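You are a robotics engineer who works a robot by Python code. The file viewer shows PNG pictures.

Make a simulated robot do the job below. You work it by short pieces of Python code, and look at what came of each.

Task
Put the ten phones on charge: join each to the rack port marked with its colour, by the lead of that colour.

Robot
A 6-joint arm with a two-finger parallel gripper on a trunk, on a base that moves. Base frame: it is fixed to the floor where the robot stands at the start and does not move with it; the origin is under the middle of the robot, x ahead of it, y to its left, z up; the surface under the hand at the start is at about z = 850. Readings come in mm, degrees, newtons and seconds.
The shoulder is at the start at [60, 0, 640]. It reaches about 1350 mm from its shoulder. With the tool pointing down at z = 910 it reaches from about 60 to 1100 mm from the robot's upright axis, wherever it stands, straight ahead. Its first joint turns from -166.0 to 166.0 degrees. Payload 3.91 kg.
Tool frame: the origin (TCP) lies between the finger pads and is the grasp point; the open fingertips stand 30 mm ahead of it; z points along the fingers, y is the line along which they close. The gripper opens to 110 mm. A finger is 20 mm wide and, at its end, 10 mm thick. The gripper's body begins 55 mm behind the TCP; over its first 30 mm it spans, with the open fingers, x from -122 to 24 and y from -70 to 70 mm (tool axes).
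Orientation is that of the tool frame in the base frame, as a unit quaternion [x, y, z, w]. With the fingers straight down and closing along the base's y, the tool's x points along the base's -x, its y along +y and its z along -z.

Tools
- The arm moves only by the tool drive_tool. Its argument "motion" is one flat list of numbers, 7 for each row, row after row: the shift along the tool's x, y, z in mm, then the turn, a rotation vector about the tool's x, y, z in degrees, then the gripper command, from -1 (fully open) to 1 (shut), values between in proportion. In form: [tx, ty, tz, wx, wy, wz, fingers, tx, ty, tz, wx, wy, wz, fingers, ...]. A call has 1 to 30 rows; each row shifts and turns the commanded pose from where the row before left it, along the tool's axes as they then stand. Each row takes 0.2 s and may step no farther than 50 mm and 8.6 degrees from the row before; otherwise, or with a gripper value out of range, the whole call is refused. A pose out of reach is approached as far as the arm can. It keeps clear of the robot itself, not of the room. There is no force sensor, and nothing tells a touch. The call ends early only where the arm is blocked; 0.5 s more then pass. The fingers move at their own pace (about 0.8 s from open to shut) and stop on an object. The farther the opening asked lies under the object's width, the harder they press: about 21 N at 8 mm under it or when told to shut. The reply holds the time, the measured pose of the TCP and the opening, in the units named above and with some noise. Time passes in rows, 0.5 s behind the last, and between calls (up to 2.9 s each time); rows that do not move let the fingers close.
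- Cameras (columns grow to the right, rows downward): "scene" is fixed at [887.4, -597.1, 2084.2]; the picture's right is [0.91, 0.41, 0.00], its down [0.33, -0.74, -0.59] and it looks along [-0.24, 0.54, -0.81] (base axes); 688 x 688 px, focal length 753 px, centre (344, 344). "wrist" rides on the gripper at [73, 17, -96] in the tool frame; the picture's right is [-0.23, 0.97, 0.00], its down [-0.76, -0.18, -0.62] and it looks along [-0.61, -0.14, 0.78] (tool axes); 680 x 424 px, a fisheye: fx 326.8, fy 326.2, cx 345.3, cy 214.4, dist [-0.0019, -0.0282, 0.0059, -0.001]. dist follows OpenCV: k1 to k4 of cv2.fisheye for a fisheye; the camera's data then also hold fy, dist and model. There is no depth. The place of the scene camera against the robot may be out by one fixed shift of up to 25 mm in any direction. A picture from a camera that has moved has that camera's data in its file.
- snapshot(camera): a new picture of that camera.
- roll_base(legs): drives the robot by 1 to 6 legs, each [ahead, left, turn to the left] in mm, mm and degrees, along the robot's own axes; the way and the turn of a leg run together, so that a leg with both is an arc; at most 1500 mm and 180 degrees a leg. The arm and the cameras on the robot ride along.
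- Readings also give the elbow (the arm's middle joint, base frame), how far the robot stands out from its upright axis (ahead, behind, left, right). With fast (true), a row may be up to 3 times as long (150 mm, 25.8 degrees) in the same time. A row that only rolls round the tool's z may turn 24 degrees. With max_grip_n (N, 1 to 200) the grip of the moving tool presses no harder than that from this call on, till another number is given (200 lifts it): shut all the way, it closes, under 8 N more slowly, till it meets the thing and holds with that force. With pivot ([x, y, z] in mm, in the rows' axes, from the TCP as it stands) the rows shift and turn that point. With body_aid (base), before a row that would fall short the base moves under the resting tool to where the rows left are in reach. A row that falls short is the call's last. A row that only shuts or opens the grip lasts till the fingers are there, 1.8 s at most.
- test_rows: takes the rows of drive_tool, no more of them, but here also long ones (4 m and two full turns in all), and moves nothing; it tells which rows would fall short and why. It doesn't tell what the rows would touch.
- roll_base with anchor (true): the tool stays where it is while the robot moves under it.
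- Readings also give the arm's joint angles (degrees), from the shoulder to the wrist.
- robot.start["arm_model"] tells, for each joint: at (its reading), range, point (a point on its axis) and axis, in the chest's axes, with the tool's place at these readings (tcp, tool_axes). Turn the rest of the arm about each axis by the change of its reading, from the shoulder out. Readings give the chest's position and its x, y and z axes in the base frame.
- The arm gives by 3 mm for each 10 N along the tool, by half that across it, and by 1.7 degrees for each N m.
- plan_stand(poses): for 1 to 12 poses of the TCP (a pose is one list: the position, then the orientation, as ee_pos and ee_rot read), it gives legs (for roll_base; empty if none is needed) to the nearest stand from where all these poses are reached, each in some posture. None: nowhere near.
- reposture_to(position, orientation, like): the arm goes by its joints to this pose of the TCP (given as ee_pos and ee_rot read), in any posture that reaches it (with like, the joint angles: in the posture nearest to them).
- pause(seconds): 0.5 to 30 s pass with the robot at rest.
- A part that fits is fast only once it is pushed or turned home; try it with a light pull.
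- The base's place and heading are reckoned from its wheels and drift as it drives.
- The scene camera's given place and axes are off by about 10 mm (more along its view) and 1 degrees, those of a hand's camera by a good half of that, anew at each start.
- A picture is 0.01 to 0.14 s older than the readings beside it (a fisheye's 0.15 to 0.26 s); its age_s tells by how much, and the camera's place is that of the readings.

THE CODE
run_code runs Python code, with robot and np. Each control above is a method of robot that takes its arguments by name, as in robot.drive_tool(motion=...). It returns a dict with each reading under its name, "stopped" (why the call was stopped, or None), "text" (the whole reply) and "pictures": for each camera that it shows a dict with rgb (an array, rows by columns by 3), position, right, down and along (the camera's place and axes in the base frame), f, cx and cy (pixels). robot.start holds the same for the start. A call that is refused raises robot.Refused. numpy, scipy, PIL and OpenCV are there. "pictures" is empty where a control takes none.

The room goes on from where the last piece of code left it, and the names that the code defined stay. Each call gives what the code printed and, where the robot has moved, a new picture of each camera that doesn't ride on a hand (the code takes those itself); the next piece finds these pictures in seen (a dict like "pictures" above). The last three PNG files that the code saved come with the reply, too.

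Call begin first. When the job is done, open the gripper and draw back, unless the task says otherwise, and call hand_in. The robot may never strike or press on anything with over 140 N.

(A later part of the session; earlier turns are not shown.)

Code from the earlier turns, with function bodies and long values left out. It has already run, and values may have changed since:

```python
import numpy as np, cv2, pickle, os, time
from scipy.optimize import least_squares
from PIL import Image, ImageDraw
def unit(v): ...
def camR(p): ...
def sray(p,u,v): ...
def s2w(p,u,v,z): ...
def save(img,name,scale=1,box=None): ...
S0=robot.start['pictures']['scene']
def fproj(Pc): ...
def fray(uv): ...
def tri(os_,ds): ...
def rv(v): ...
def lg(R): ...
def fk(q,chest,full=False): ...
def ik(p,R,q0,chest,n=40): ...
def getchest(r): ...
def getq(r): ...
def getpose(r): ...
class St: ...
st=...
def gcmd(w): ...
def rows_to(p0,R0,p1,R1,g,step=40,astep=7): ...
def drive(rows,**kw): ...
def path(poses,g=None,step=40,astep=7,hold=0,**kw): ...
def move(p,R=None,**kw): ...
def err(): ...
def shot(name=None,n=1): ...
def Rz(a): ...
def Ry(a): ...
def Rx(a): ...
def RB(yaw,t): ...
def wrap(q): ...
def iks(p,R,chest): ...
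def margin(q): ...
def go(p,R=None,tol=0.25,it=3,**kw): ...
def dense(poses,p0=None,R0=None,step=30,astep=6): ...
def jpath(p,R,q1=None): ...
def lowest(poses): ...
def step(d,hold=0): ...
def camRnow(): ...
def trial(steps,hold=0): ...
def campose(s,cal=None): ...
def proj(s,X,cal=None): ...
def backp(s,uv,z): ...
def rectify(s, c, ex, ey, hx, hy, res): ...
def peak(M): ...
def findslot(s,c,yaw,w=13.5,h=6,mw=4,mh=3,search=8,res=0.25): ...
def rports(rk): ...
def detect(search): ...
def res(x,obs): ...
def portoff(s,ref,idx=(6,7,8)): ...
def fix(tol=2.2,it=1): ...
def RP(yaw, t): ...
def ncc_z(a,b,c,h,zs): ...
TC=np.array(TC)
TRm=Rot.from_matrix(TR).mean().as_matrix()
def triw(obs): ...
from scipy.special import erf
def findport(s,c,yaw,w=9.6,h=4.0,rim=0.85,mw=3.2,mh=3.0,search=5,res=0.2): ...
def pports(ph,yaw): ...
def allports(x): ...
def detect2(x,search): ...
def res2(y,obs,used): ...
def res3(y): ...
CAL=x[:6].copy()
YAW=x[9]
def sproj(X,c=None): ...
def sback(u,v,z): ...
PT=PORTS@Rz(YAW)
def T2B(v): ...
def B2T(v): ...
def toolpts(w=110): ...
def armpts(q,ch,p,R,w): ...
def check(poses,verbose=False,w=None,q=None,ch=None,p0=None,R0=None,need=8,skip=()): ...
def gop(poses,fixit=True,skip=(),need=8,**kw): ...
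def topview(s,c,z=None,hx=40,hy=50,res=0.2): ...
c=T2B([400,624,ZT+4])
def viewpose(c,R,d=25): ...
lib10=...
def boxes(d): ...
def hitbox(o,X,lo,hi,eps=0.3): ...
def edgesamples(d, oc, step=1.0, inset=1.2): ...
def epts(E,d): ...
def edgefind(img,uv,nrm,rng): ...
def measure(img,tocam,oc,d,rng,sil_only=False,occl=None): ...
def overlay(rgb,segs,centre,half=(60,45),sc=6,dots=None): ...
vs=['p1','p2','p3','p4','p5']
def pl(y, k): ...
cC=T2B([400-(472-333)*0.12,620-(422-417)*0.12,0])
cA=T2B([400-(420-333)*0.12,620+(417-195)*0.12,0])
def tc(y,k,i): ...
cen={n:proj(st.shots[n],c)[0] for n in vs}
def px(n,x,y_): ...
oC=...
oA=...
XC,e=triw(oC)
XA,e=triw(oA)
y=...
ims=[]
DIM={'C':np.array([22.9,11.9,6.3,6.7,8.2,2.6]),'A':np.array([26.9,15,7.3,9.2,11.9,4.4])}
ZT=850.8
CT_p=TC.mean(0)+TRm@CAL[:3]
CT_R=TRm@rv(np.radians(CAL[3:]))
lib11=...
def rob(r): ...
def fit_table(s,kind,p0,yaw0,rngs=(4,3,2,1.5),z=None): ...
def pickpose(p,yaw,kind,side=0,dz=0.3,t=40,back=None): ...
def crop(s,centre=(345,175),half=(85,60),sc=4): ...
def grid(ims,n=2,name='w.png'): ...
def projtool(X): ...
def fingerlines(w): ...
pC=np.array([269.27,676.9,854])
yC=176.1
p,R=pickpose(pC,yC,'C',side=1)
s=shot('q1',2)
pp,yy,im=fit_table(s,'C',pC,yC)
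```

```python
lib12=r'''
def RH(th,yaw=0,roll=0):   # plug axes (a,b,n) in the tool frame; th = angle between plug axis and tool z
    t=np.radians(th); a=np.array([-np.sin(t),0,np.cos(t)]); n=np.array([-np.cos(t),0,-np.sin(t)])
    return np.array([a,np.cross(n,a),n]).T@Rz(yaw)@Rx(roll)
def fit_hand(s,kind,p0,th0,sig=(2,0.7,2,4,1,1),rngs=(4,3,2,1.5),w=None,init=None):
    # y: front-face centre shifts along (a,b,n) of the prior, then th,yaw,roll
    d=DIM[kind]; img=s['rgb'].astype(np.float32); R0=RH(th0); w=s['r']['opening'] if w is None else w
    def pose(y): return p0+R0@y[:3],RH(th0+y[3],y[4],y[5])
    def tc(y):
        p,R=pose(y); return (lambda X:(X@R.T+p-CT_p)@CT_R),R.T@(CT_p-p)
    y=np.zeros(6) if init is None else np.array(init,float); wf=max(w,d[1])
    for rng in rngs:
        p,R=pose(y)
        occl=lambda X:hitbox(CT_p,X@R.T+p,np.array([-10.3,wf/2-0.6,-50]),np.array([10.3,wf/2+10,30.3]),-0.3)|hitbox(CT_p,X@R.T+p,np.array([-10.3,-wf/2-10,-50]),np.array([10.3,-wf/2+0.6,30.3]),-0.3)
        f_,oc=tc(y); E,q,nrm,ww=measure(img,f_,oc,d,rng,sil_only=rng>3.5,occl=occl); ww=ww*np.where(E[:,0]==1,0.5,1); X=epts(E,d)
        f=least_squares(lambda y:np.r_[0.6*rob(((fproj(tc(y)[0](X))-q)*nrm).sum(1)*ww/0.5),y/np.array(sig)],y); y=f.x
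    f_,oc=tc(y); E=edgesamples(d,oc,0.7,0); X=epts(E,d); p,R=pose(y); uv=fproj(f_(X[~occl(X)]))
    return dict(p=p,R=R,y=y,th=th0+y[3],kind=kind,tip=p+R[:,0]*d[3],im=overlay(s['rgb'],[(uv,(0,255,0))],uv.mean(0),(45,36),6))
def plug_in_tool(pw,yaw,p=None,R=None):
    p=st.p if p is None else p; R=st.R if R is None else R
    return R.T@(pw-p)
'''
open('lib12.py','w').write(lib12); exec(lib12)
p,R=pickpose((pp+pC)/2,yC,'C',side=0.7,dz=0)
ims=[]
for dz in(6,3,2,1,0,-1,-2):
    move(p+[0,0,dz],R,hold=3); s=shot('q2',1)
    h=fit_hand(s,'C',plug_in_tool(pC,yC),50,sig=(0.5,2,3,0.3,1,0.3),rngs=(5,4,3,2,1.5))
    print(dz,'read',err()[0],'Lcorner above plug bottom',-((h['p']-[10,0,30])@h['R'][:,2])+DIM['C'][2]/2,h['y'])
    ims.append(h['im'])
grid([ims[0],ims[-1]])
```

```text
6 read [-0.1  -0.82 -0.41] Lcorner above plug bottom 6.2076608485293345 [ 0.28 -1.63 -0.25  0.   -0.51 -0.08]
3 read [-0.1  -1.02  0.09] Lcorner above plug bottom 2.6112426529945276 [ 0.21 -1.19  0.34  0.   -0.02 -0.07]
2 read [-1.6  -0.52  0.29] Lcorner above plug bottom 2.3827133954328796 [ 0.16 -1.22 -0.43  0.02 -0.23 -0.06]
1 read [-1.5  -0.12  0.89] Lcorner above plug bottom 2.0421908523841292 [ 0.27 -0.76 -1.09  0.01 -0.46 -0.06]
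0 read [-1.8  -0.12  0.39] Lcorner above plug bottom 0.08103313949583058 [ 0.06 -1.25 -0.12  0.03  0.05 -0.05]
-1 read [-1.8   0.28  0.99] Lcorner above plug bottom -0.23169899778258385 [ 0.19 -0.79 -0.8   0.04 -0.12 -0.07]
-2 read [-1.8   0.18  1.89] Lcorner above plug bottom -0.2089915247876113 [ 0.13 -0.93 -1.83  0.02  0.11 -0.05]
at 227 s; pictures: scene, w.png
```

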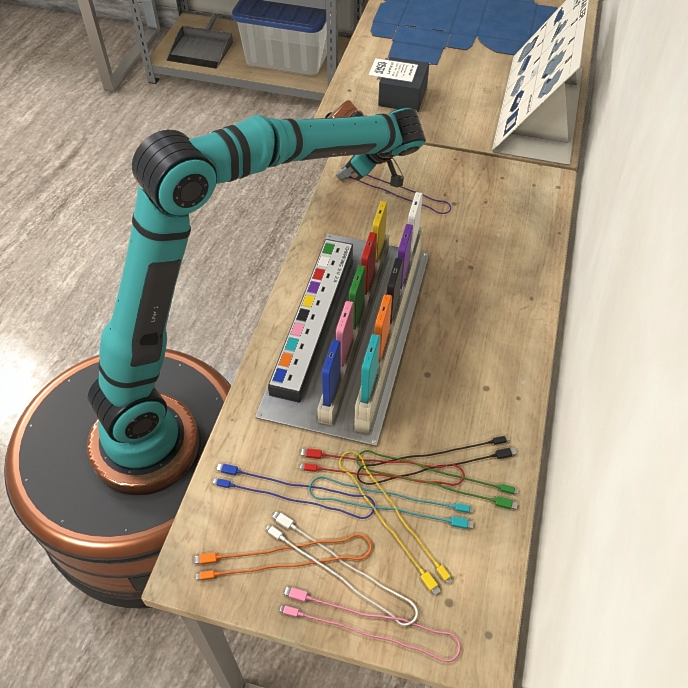

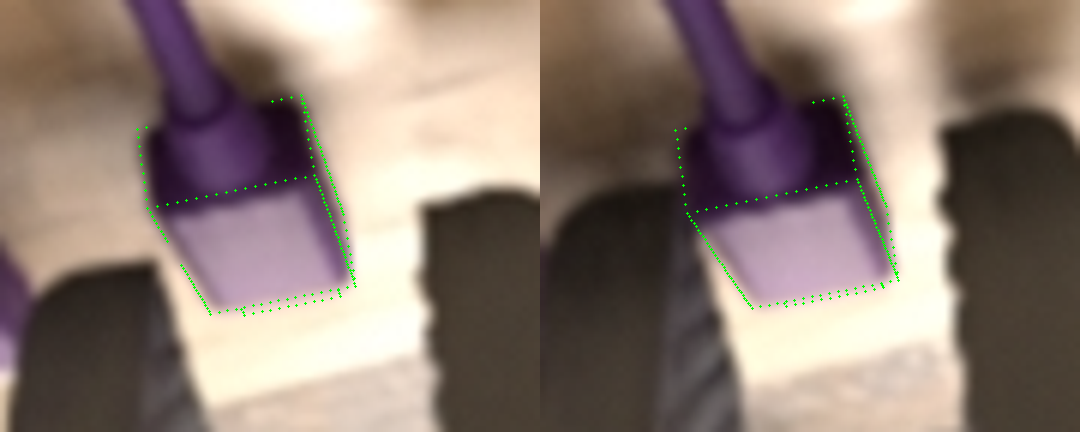

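```python
move(p+[0,0,-0.3],R,hold=2)
def grip(g,**kw):
    st.g=g; return drive([[0,0,0,0,0,0,g]]*1,**kw)
r=grip(1); r=drive([[0,0,0,0,0,0,1]]*2); print(r['opening'])
p0=plug_in_tool(pC,yC,p+[0,0,0],R); p0[1]=0
s=shot('q3',2); h1=fit_hand(s,'C',p0,50); print(h1['y'],h1['p'])
move(st.p+[0,0,40],hold=3); s=shot('q4',2); h2=fit_hand(s,'C',p0,50); print(h2['y'],h2['p'],st.r['opening'])
grid([h1['im'],h2['im']]); save(s['rgb'],'w2.png',1.5)
```

```text
11.2
[ 0.13 -0.03  0.44 -1.77 -0.08  0.09] [-4.2  -0.03 37.16]
[ 0.89 -0.11  0.11 -1.84 -0.05 -0.13] [-4.57 -0.11 37.91] 11.2
at 230 s; pictures: scene, w.png, w2.png
```

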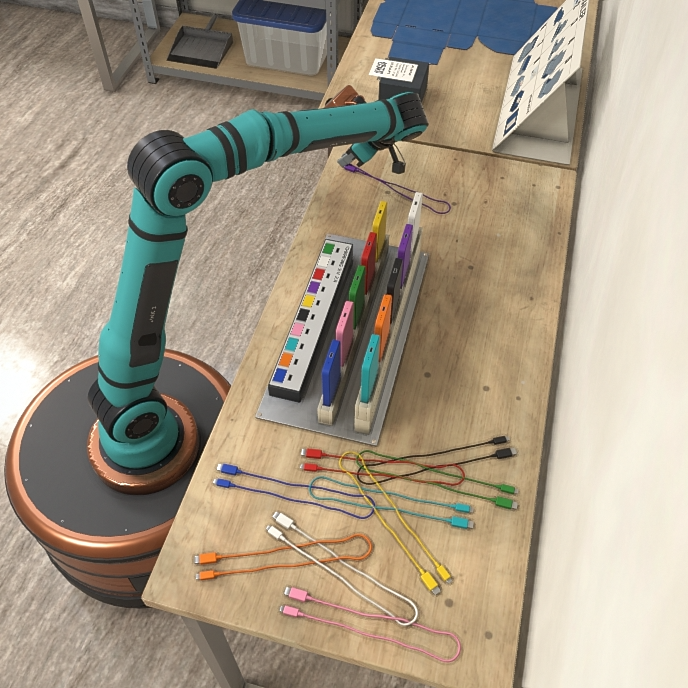

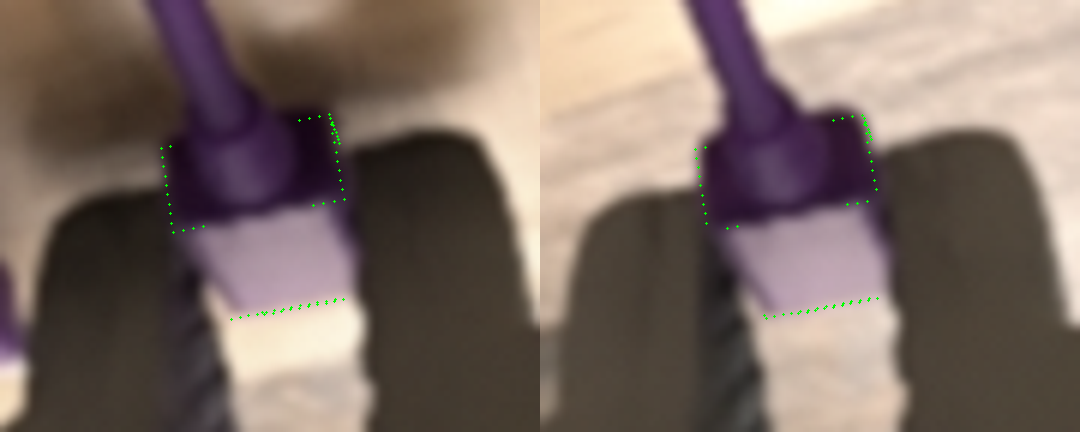

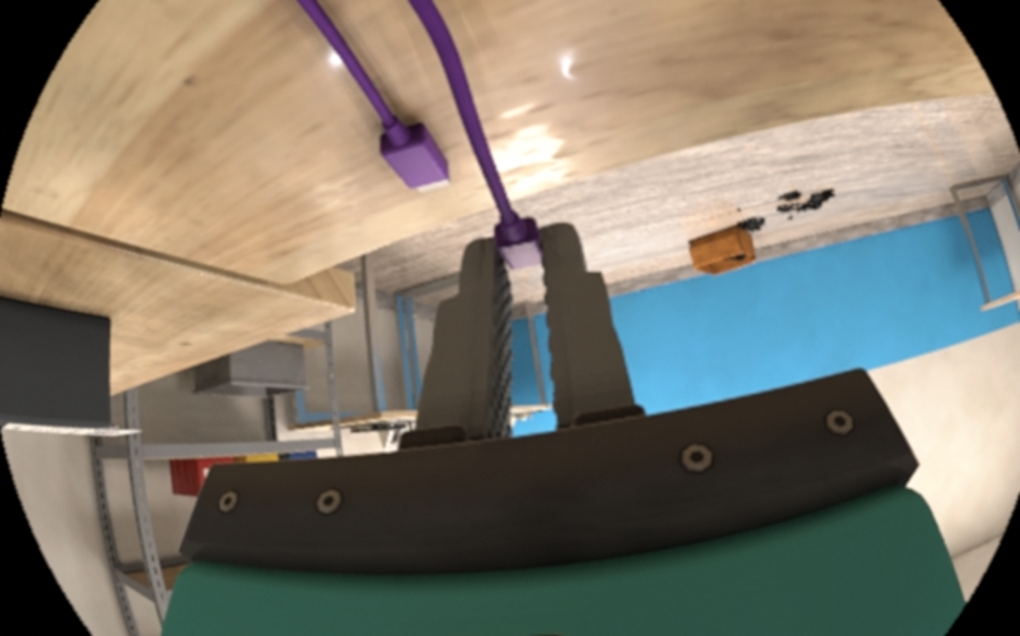

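```python
HP=dict(h2); HP['th']=50; HP['R']=RH(50); HP['p']=np.array([-4.3,0,37.4]); HP['tip']=HP['p']+HP['R'][:,0]*6.7
def tippose(tip,H=None,yaw=None):
    H=HP if H is None else H
    R=RB(YAW if yaw is None else yaw,H['th']); return np.array(tip)-R@H['tip'],R
P=[(T2B([480,600,1000]),st.R),(T2B([560,560,1100]),RB(0,0)),tippose(T2B([660,480,1120]))]
print(check(P,True,skip=[('table','tool')]))
gop(P,skip=[('table','tool')],step=25,astep=5,hold=3)
s=shot('q5',2); h=fit_hand(s,'C',HP['p'],50); print(h['y'])
grid([h['im']]); save(s['rgb'],'w2.png',1.5)
```

```text
ok margin 12.4 ikerr 0.0 jump 4.4 q end [ -60.    5.   84.  -42.   61. -120.] j7 -124.0 -118.0 {}
True
[ 0.73 -0.18 -0.29 -1.04 -0.08 -0.09]
at 237 s; pictures: scene, w.png, w2.png
```

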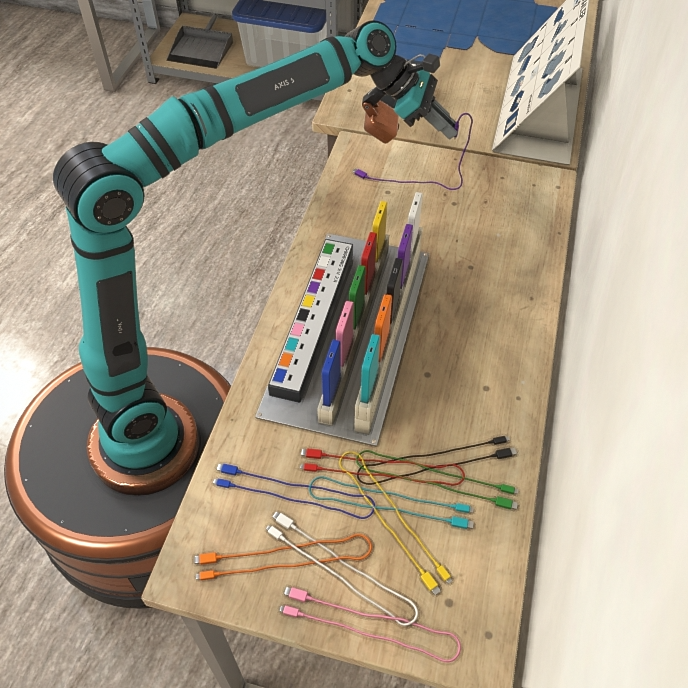

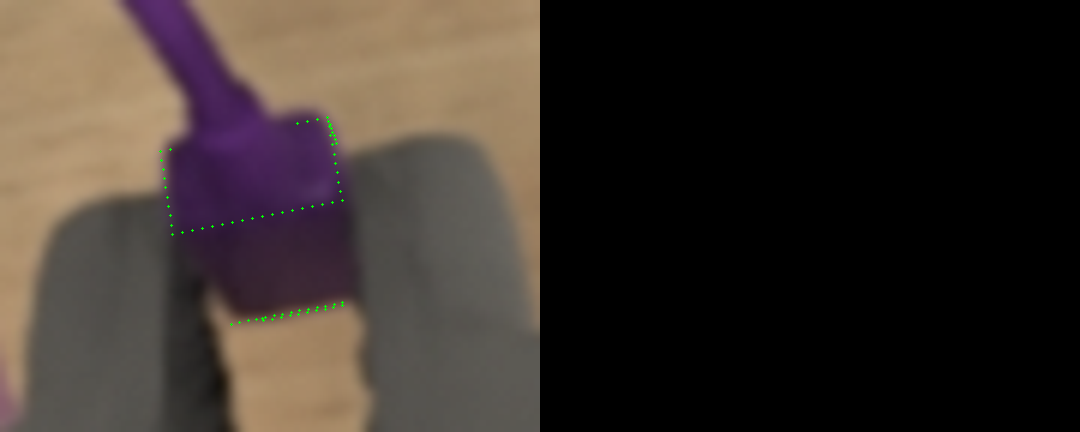

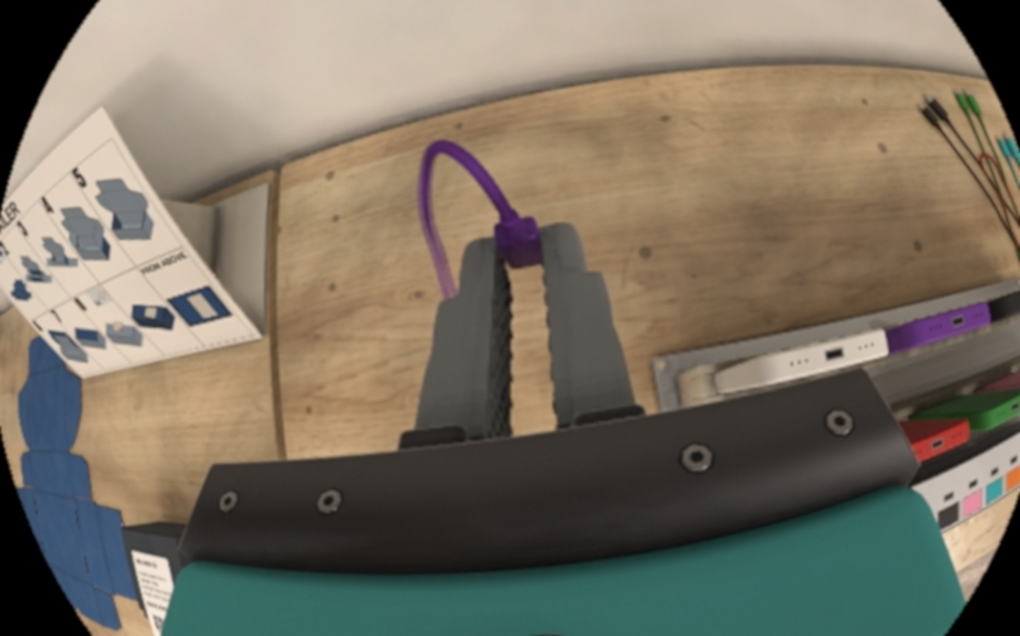

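```python
lib13=r'''
def findtpl(s,c,basis,hx,hy,search=2.5,res=0.2,cal=None):
    ex,ey=Rz(YAW)[:,0],Rz(YAW)[:,1]; hx,hy=round(hx/res)*res,round(hy/res)*res; search=round(search/res)*res
    im,a,b=rectify(s,c,ex,ey,hx+search,hy+search,res); im=im.astype(np.float32)
    ta=np.arange(hx,-hx-1e-6,-res); tb=np.arange(hy,-hy-1e-6,-res); sg=np.linalg.norm(campose(s)[0]-c)/327*0.85
    f=lambda t,L:0.5*(erf((t+L/2)/sg/1.414)-erf((t-L/2)/sg/1.414))
    Bs=[sum(f(ta-x,h)[:,None]*f(tb-y,w)[None,:] for x,y,h,w in rects) for rects in basis]; sh=Bs[0].shape
    Q=np.linalg.qr(np.stack([np.ones(Bs[0].size)]+[B.ravel() for B in Bs],1))[0]; num=0;den=0
    for ch in range(3):
        g=np.ascontiguousarray(im[...,ch]-im[...,ch].mean())
        C=[cv2.matchTemplate(g,Q[:,k].reshape(sh).astype(np.float32),cv2.TM_CCORR) for k in range(Q.shape[1])]
        S=cv2.matchTemplate(g*g,np.ones(sh,np.float32),cv2.TM_CCORR)
        num=num+sum(c_**2 for c_ in C[1:]); den=den+S-C[0]**2+Bs[0].size*1.0
    i,j,sc=peak(num/den)
    return np.array(c,float)+(search-i*res)*ex+(search-j*res)*ey,sc
def feats():
    F=[]
    for i in range(10): F.append(('slot%d'%i,PT[i],[[(0,0,5.9,13.4)]],5.8,10.5,0.85,0.3))
    for i in range(10): F.append(('sq%d'%i,PT[i]+SQ[0],[[(0,0,SQ[1],SQ[2])]],SQ[1]/2+2.5,SQ[2]/2+2.5,0.8,0.4))
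    for i in range(10,20):
        F.append(('port%d'%i,PT[i],[[(0,0,4,9.6)],[(0,0,5.7,11.3)]],5,8,0.8,0.2))
        if i!=17:
            for sg in(-1,1): F.append(('dots%d%+d'%(i,sg),PT[i]+[0,sg*DOT,0],[[(0,k*4,1.1,1.1) for k in(-1,0,1)]],2.6,7,0.5,0.2))
    return F
def locate(s,search=2.6,sig=(1.2,0.12),verbose=False):
    o,Rc=campose(s); ob=[]
    for n,ct,basis,hx,hy,thr,res in feats():
        c=T2B(ct); uv=proj(s,c)[0]
        if not(15<uv[0]<665 and 8<uv[1]<310) or unit(o-c)[2]<0.55 or np.linalg.norm(o-c)>(260 if n[0]=='d' else 420): continue
        X,sc=findtpl(s,c,basis,hx,hy,min(search,2.6) if n[0]=='d' else search,res)
        if sc>thr: ob.append((n,c,proj(s,X)[0],sc))
    if not ob: return None
    C=np.array([b[1] for b in ob]); U=np.array([b[2] for b in ob]); sg=np.array([0.12 if b[0][:2] in('sl','po') else 0.25 for b in ob])
    def rr(y): return np.r_[rob(((fproj((C-o-y[:3])@(rv(np.radians(y[3:]))@Rc))-U)/sg[:,None]).ravel()/1.5)*1.5,y[:3]/sig[0],y[3:]/sig[1]]
    y0=least_squares(lambda y:np.r_[((fproj((C-o-y[:3])@(rv(np.radians(y[3:]))@Rc))-U)/0.3).ravel(),y[:3]/sig[0],y[3:]/sig[1]],np.zeros(6),loss='soft_l1').x
    f=least_squares(rr,y0); y=f.x; e=fproj((C-o-y[:3])@(rv(np.radians(y[3:]))@Rc))-U
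    cov=np.linalg.inv(f.jac.T@f.jac); Rc2=rv(np.radians(y[3:]))@Rc; Rt=Rc2@CT_R.T; pt=o+y[:3]-Rt@CT_p
    good=np.linalg.norm(e,axis=1)<0.5
    if verbose: print(y,[(b[0],round(b[3],2),ee.round(2).tolist()) for b,ee in zip(ob,e)])
    return dict(p=pt,R=Rt,y=y,cov=cov,o=o+y[:3],n=int(good.sum()),bad=int((~good).sum()),names=[b[0] for b,g in zip(ob,good) if g])
def tiperr(L,i,H=None):
    H=HP if H is None else H
    tip=L['p']+L['R']@H['tip']; r=tip-L['o']; J=np.c_[np.eye(3),np.radians(1)*np.array([[0,r[2],-r[1]],[-r[2],0,r[0]],[r[1],-r[0],0]])]
    return B2T(tip)-PT[i],np.sqrt(np.diag(Rz(-YAW)@J@L['cov']@J.T@Rz(YAW)))
'''
open('lib13.py','w').write(lib13); exec(lib13)
save(rectify(st.shots['d4'],T2B(PT[7]+[-15,0,0]),Rz(YAW)[:,0],Rz(YAW)[:,1],25,60,0.1)[0],'w3.png')
SQ=(np.array([-20.5,0,0]),24,30); DOT=20
P=[tippose(T2B([690,380,1100])),tippose(T2B([680,270,1100])),tippose(T2B(PT[18]+[0,0,25]))]
gop(P,step=25,hold=4)
s=shot('q6',2); L=locate(s,verbose=True); print(tiperr(L,18)); save(s['rgb'],'w2.png',2)
```

```text
[ 0.69 -0.1  -0.06  0.02 -0.03  0.1 ] [('port11', 0.97, [-0.01, -0.01]), ('port16', 0.96, [-0.04, -0.01]), ('dots16+1', 0.89, [0.16, -0.06]), ('port17', 0.9, [0.01, 0.02]), ('port19', 0.99, [0.06, 0.02]), ('dots19-1', 0.93, [-0.12, -0.03]), ('dots19+1', 0.92, [-0.18, -0.02])]
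(array([-0.01, -1.08, 24.57]), array([0.06, 0.1 , 0.1 ]))
at 241 s; pictures: scene, w3.png, w2.png
```

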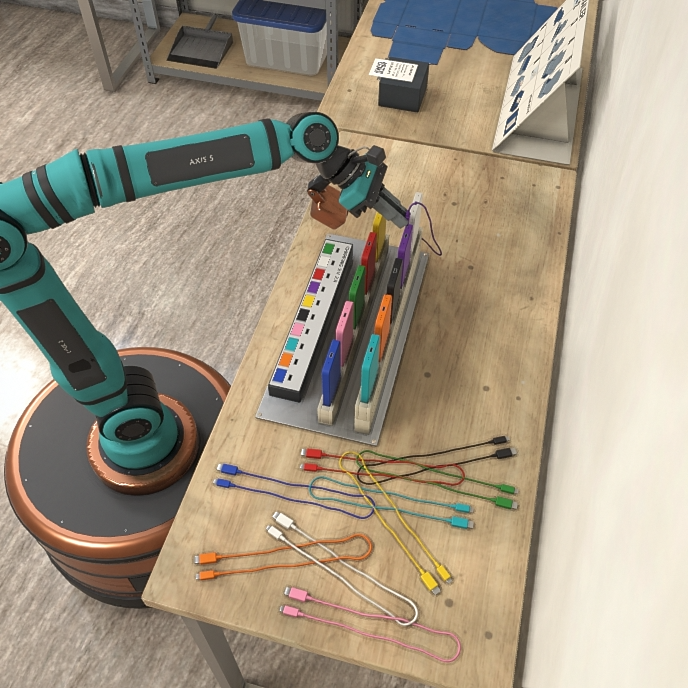

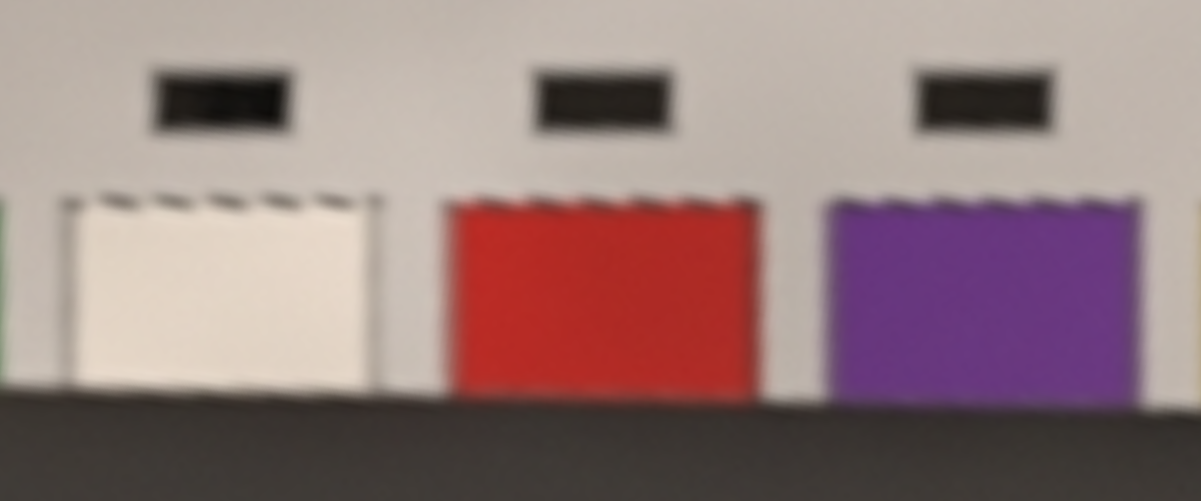

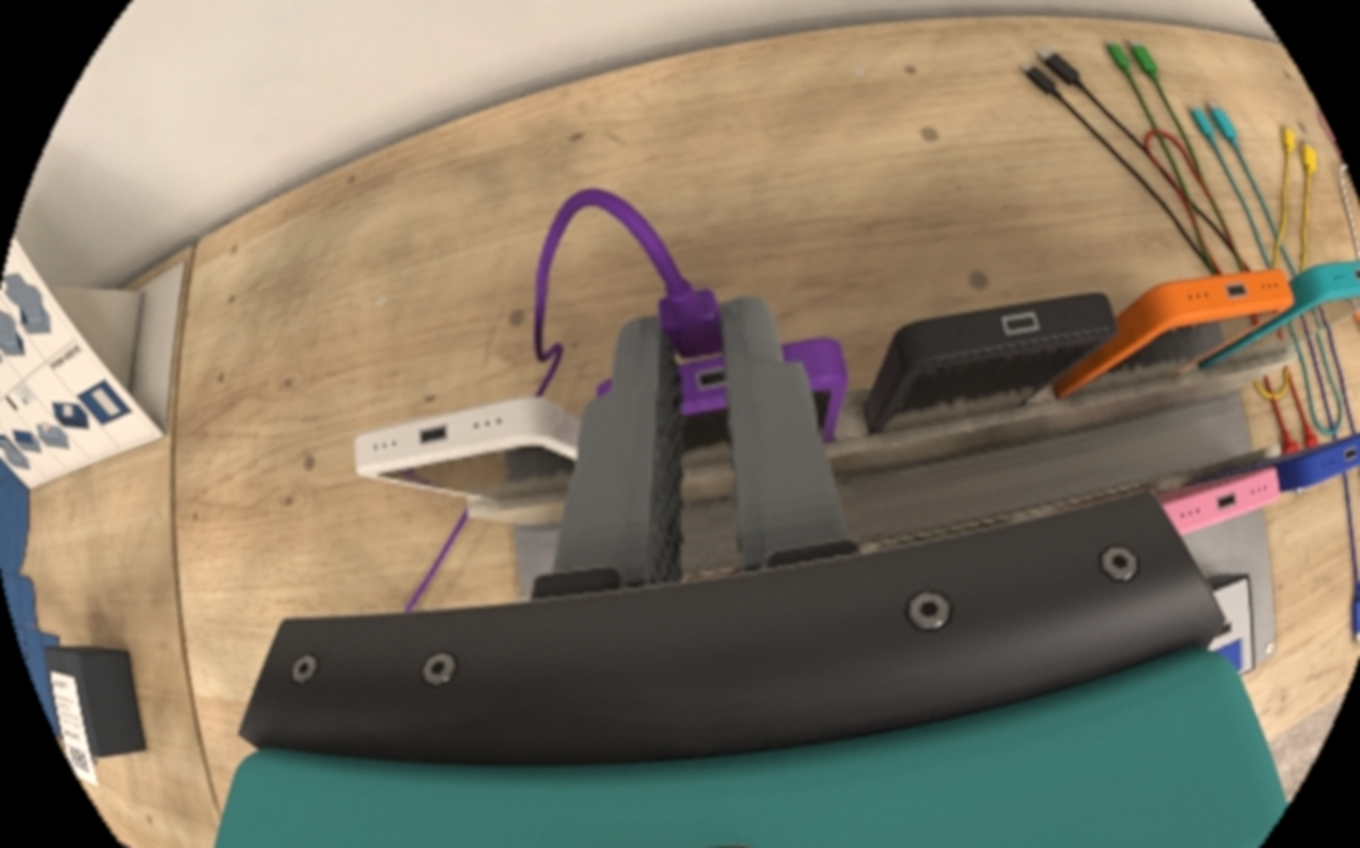

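```python
SQ=(np.array([-25.3,0,0]),30.4,30.4)
lib14=r'''
def look(i,n=1):
    s=shot('cur',n); L=locate(s); e,sd=tiperr(L,i); st.L=L; st.s=s
    return e,sd
def nudge(d,hold=3): move(st.p+Rz(YAW)@np.array(d,float),hold=hold)
def servo(i,z,tol=(0.22,0.28),it=8,off=(0,0),verbose=True):
    for k in range(it):
        e,sd=look(i); d=np.array([off[0],off[1],z])-e
        if verbose: print(' servo',e,sd,st.L['n'],st.L['bad'])
        if abs(d[0])<tol[0] and abs(d[1])<tol[1] and abs(d[2])<0.6: break
        nudge(d*(1 if k<2 else 0.7))
    return e
'''
open('lib14.py','w').write(lib14); exec(lib14)
print(np.degrees(lg(L['R']@RB(YAW,50).T)))
nudge([0,1.1,-18]); e=servo(18,2); ims=[crop(st.s,(345,170),(60,45),5)]
cz=e[2]
for k in range(4):
    nudge([0,0,-1.5]); cz-=1.5; e,sd=look(18); print(round(cz,1),e,sd,err()[0])
    if e[2]-cz>1.8: break
ims.append(crop(st.s,(345,170),(60,45),5)); grid(ims)
```

```text
[ 0.08  0.27 -0.26]
 servo [-1.   -0.92  5.92] [0.05 0.08 0.08] 9 0
 servo [ 0.51 -0.08  2.23] [0.05 0.08 0.08] 9 0
 servo [-0.27  1.08  1.4 ] [0.05 0.08 0.09] 9 0
 servo [-0.39  0.05  1.61] [0.05 0.08 0.08] 9 0
 servo [-0.49 -0.16  1.8 ] [0.05 0.08 0.08] 9 0
 servo [-0.5  -0.15  1.79] [0.05 0.08 0.08] 9 0
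 servo [0.7  0.36 1.48] [0.04 0.08 0.08] 9 0
 servo [ 1.16 -0.31  2.14] [0.05 0.08 0.08] 9 0
0.6 [-0.81 -0.19  1.05] [0.04 0.08 0.08] [-1.22  0.14 -1.39]
-0.9 [-0.3  -0.59 -0.01] [0.04 0.08 0.08] [-0.22 -1.46 -1.79]
-2.4 [-0.85 -0.69 -0.91] [0.04 0.08 0.08] [-1.22 -2.06 -0.89]
-3.9 [-0.73 -0.65 -1.37] [0.04 0.08 0.08] [-1.32 -2.06  0.11]
at 253 s; pictures: scene, w.png
```

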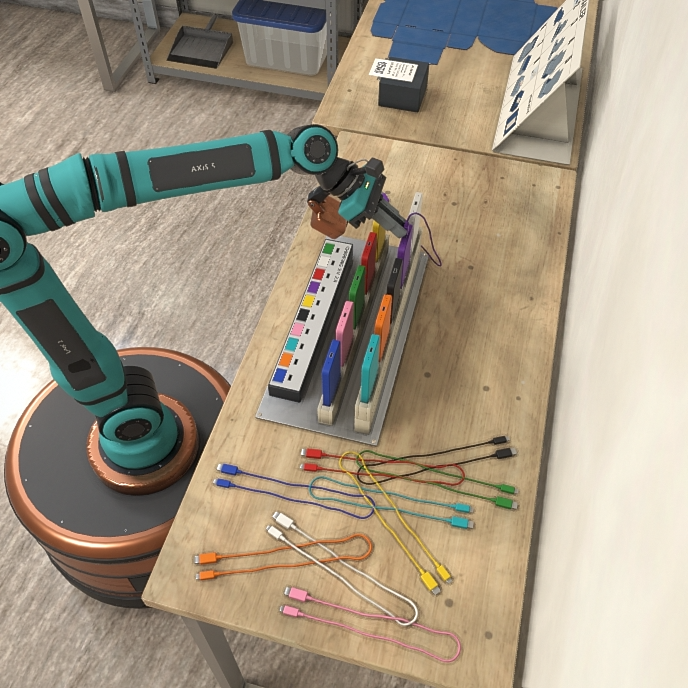

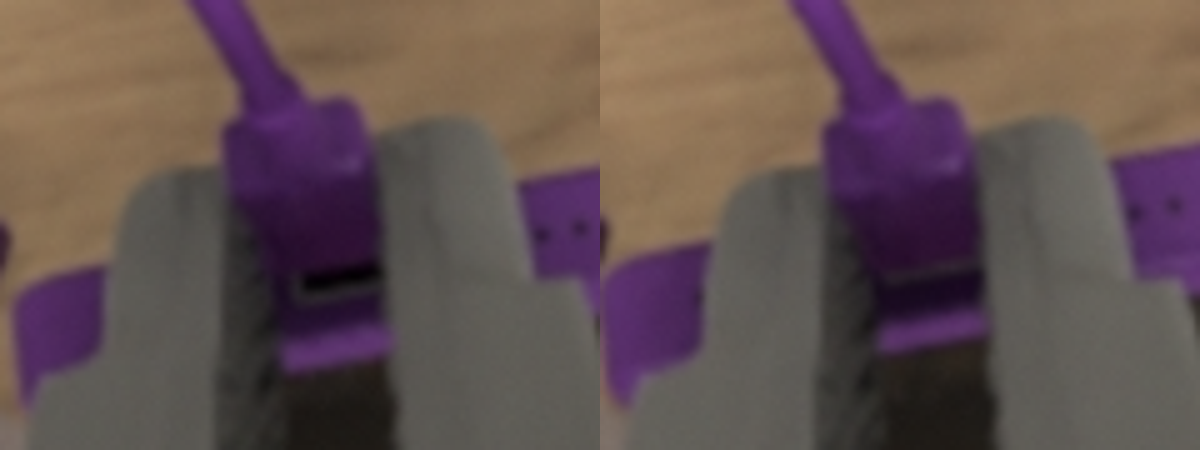

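```python
def cmd_tip(i): return B2T(st.p+st.R@HP['tip'])-PT[i]
print('cmd',cmd_tip(18))
for d in([0.7,0.6,0.3],[0,0,-1],[0,0,-1]):
    nudge(d); e,sd=look(18); print(cmd_tip(18),e,err()[0],np.degrees(lg(st.L['R']@RB(YAW,50).T)))
h=fit_hand(st.s,'C',HP['p'],50); print(h['y'])
grid([crop(st.s,(345,170),(60,45),5),h['im']])
```

```text
cmd [ 0.35  1.5  -1.91]
[ 1.05  2.1  -1.61] [-0.22 -0.2  -1.47] [-2.   -1.77 -0.39] [ 0.07 -0.07 -0.31]
[ 1.05  2.1  -2.61] [-0.3  -0.45 -1.53] [-2.   -2.07  0.51] [ 0.11 -0.09 -0.26]
[ 1.05  2.1  -3.61] [-0.63 -0.11 -2.14] [-1.6  -1.47  2.21] [ 0.12 -0.16 -0.3 ]
[ 0.79 -0.1   0.69  1.05 -0.03 -0.15]
at 256 s; pictures: scene, w.png
```

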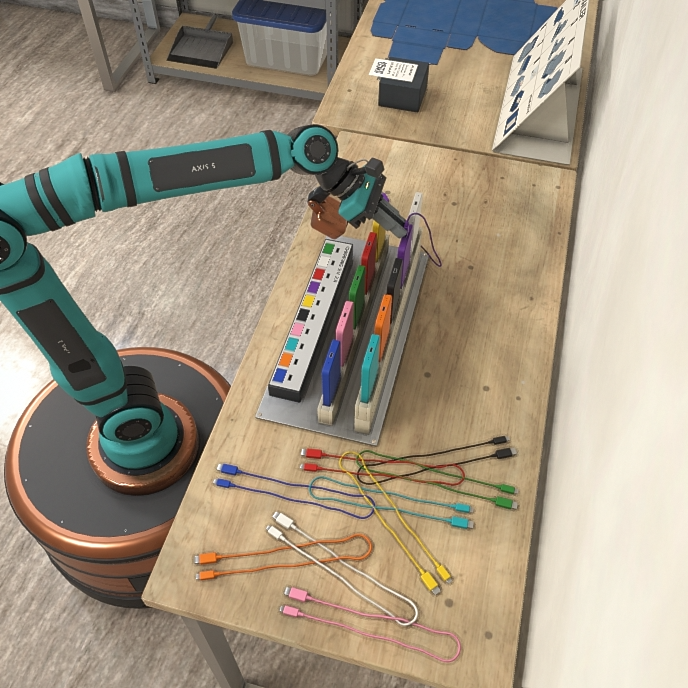

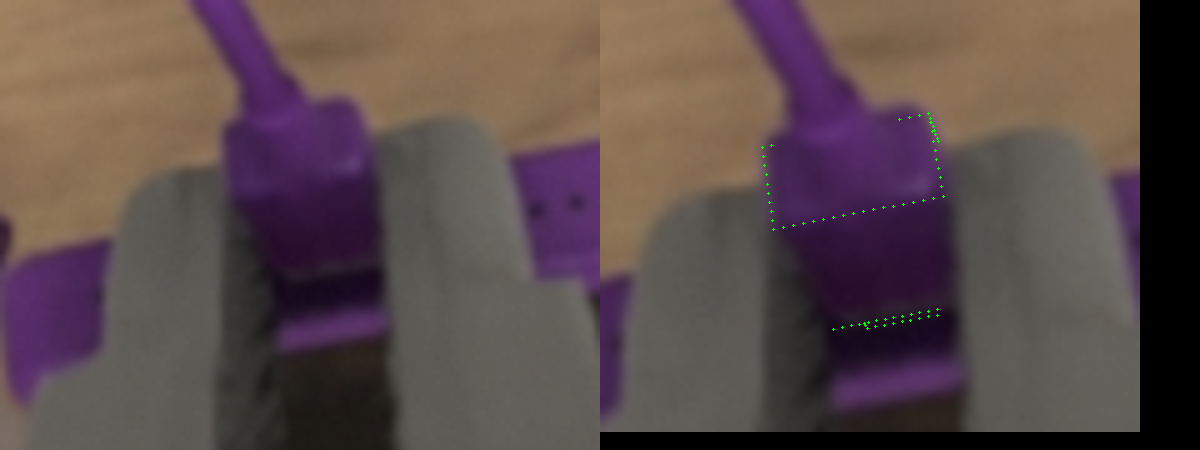

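```python
def to(i,v,hold=3):
    move(st.p+Rz(YAW)@(np.array(v,float)-(cmd_tip(i)+st.off)),hold=hold)
st.off=np.array([-1.0,-1.8,-2.0]); offs=[]
for v in([0,0,4],[0,10,3],[0,10,1.5]):
    to(18,v); e,sd=look(18); offs.append(e-cmd_tip(18)); print(v,e)
st.off=np.mean(offs,0); print(st.off)
for z in(0.5,-0.5,-1.5,-2.5,-3.5,2):
    to(18,[0,10,z]); e,sd=look(18); print(z,e)
grid([crop(st.s,(345,170),(60,45),5)])
```

```text
[0, 0, 4] [-0.19  0.57  3.27]
[0, 10, 3] [0.37 5.05 4.22]
[0, 10, 1.5] [0.28 5.61 4.24]
[-0.85 -4.72 -0.92]
0.5 [-0.14  6.05  4.2 ]
-0.5 [-0.5   6.47  4.04]
-1.5 [-0.32  6.48  3.77]
-2.5 [-0.35  6.49  3.62]
-3.5 [-0.37  6.38  3.13]
2 [-0.4   6.2   2.83]
at 264 s; pictures: scene, w.png
```

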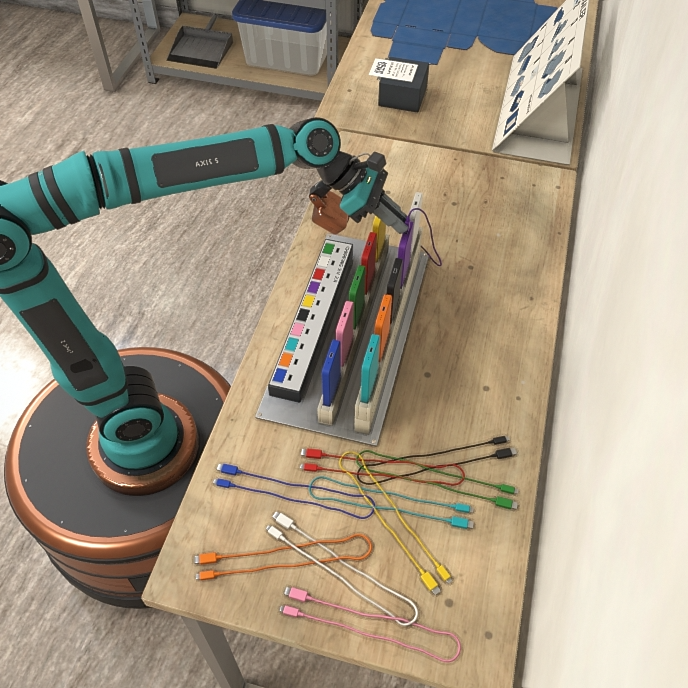

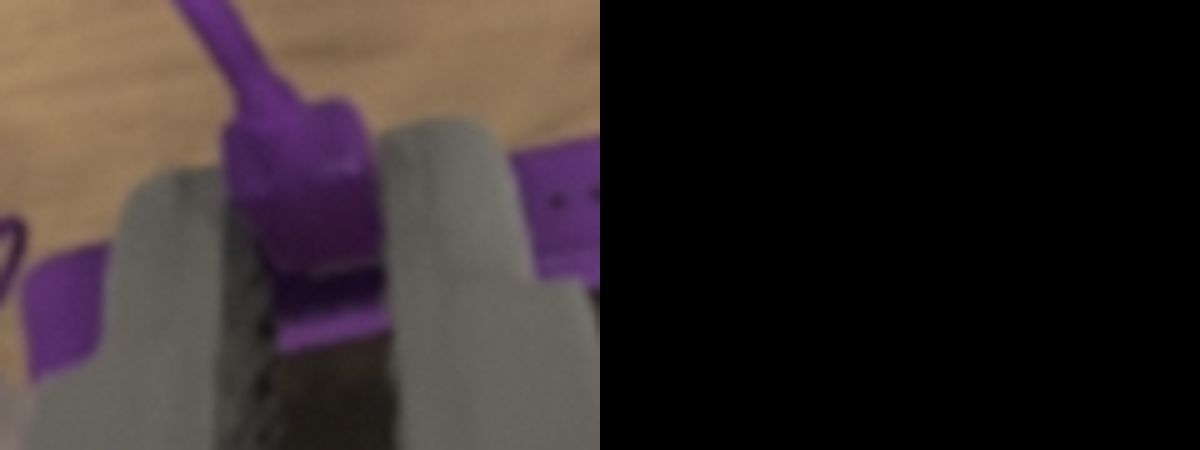

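```python
s=shot('q7',3); L=locate(s,verbose=True); print(tiperr(L,18),cmd_tip(18),st.r['opening'])
save(s['rgb'],'w2.png',2)
sc=robot.snapshot(camera='scene')['pictures']['scene']
grid([overlay(S0['rgb'],[],(400,255),(40,65),6),overlay(sc['rgb'],[],(400,255),(40,65),6)])
grid([overlay(st.shots['q6']['rgb'],[],(360,190),(80,50),4),overlay(s['rgb'],[],(360,190),(80,50),4)],name='w3.png')
```

```text
[ 0.55 -0.25  0.49 -0.02 -0.02  0.02] [('port11', 0.97, [-0.02, -0.03]), ('dots11+1', 0.91, [0.21, 0.05]), ('port16', 0.95, [-0.03, 0.01]), ('dots16-1', 0.72, [0.03, -0.13]), ('dots16+1', 0.85, [0.13, -0.08]), ('port17', 0.9, [-0.0, 0.06]), ('port19', 0.99, [0.06, 0.01]), ('dots19-1', 0.94, [-0.15, -0.06]), ('dots19+1', 0.91, [-0.18, -0.09])]
(array([-0.4 ,  6.19,  2.83]), array([0.05, 0.08, 0.09])) [ 0.85 14.72  2.92] 11.7
at 264 s; pictures: w2.png, w.png, w3.png
```

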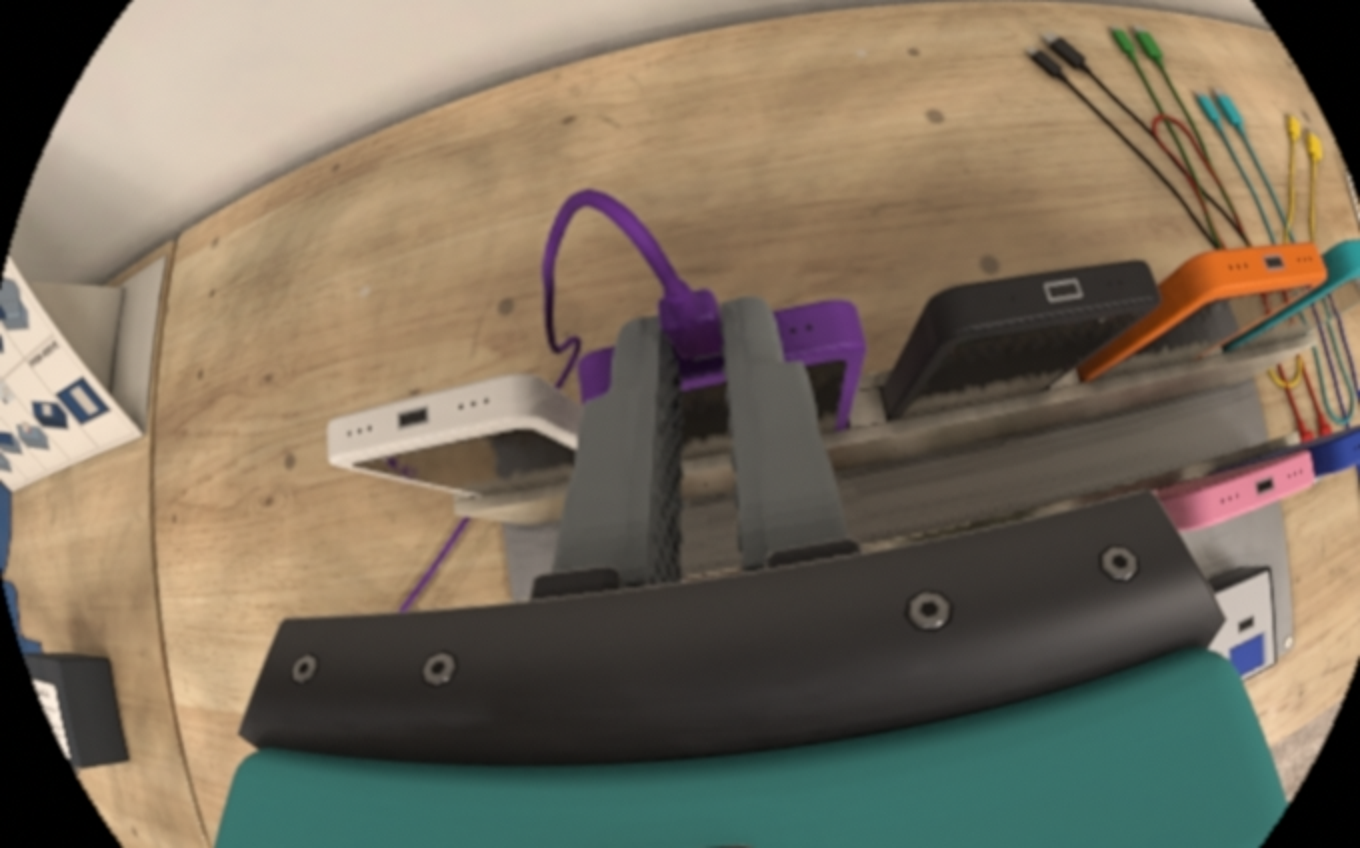

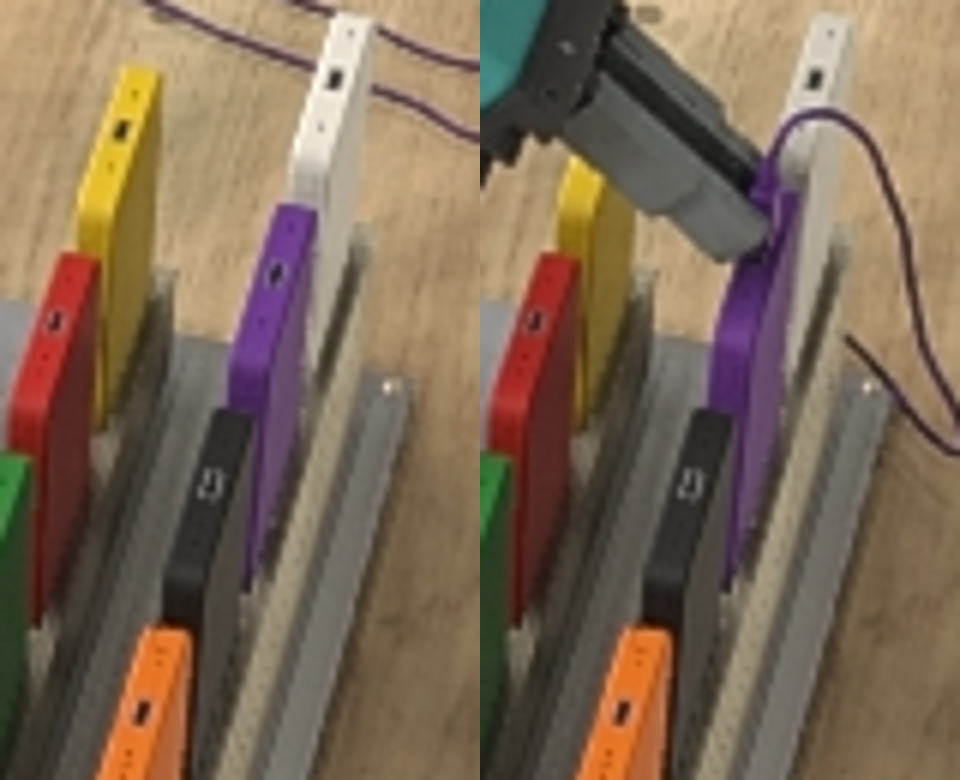

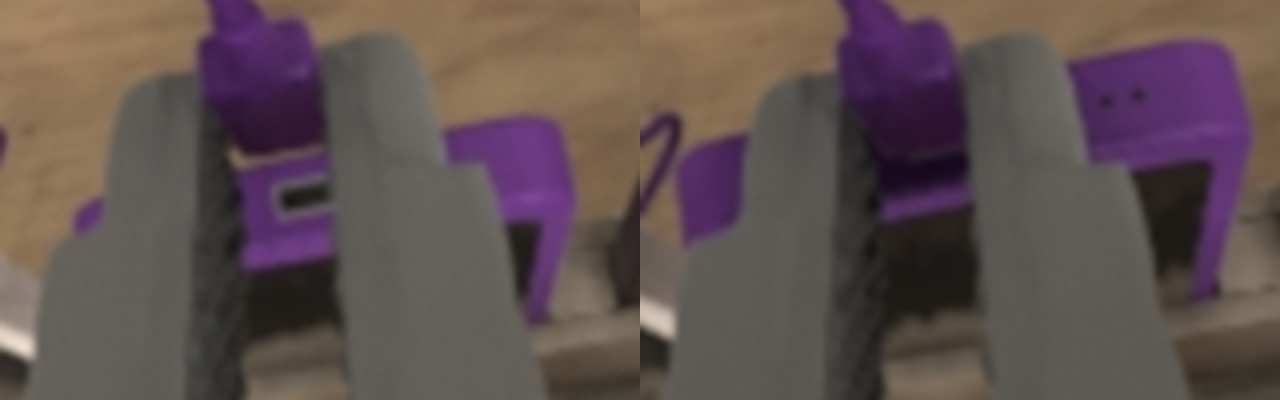

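```python
st.off=np.array([-1.0,-1.8,-2.0])
for v in([0,5,3],[0,0,3],[0,0,0],[0,0,-2],[0,0,-4],[0,0,-6],[0,0,-7.5],[0,0,-9]):
    to(18,v); e,sd=look(18); print(v,e,[n for n in st.L['names'] if '18' in n],st.r['opening'])
sc=robot.snapshot(camera='scene')['pictures']['scene']
grid([crop(st.s,(345,170),(60,45),5),overlay(sc['rgb'],[],(405,235),(30,25),10)])
```

```text
[0, 5, 3] [0.02 5.12 3.18] [] 11.6
[0, 0, 3] [ 0.31 -0.66  3.09] [] 11.6
[0, 0, 0] [-0.33 -0.16  0.18] [] 11.6
[0, 0, -2] [-0.29 -0.04 -0.76] [] 11.6
[0, 0, -4] [-0.36  0.   -1.41] [] 11.5
[0, 0, -6] [-0.41  0.07 -1.94] [] 11.5
[0, 0, -7.5] [-0.63  0.08 -3.1 ] [] 11.5
[0, 0, -9] [-0.43  0.11 -4.04] [] 11.5
at 272 s; pictures: scene, w.png
```

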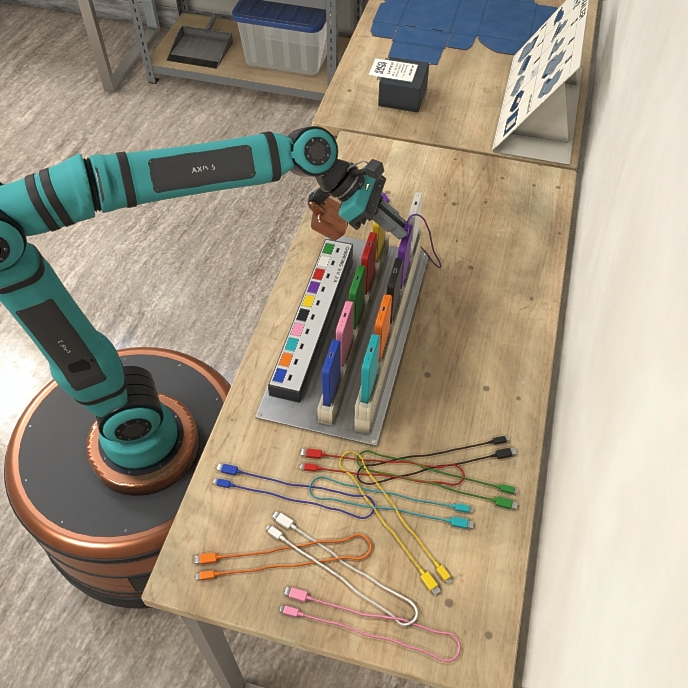

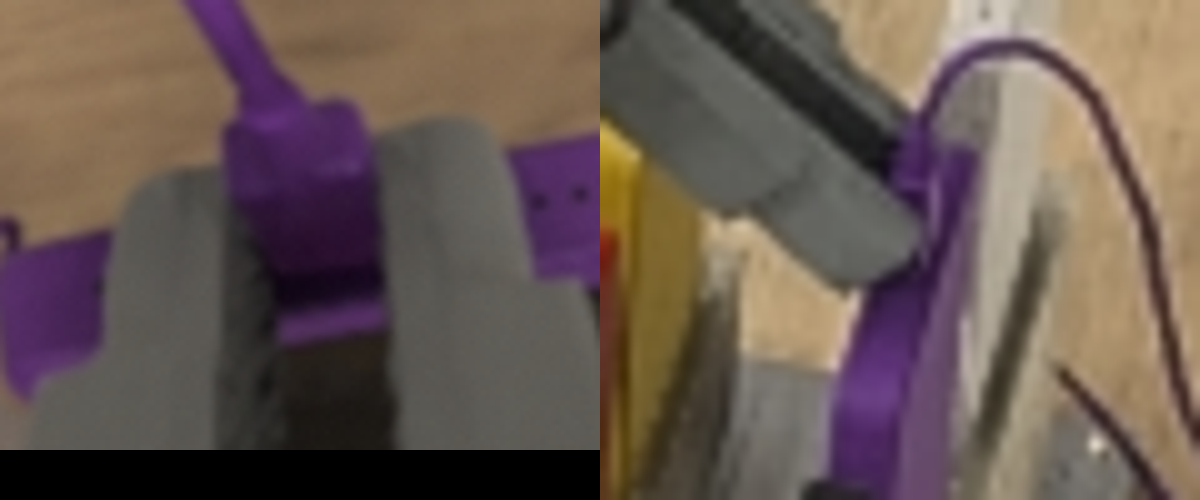

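```python
ims=[]
for z in(-10.5,-12,-13.5,-15):
    to(18,[0,0,z]); e,sd=look(18,2); h=fit_hand(st.s,'C',HP['p'],50); print(z,e,h['y'],st.r['opening']); ims.append(crop(st.s,(345,170),(60,45),5))
    if e[2]-z>7.3: break
grid(ims)
```

```text
-10.5 [-0.49  0.24 -6.51] [ 0.68 -0.15  0.01 -0.11 -0.03 -0.15] 11.5
-12 [-0.16  0.25 -6.6 ] [ 0.78 -0.16 -0.04 -0.6  -0.   -0.11] 11.5
-13.5 [-0.42  0.17 -6.67] [ 0.57 -0.15 -0.01 -0.49 -0.02 -0.13] 11.5
-15 [-0.3   0.17 -6.72] [ 0.46 -0.1   0.04 -0.84  0.01 -0.11] 11.5
at 276 s; pictures: scene, w.png
```

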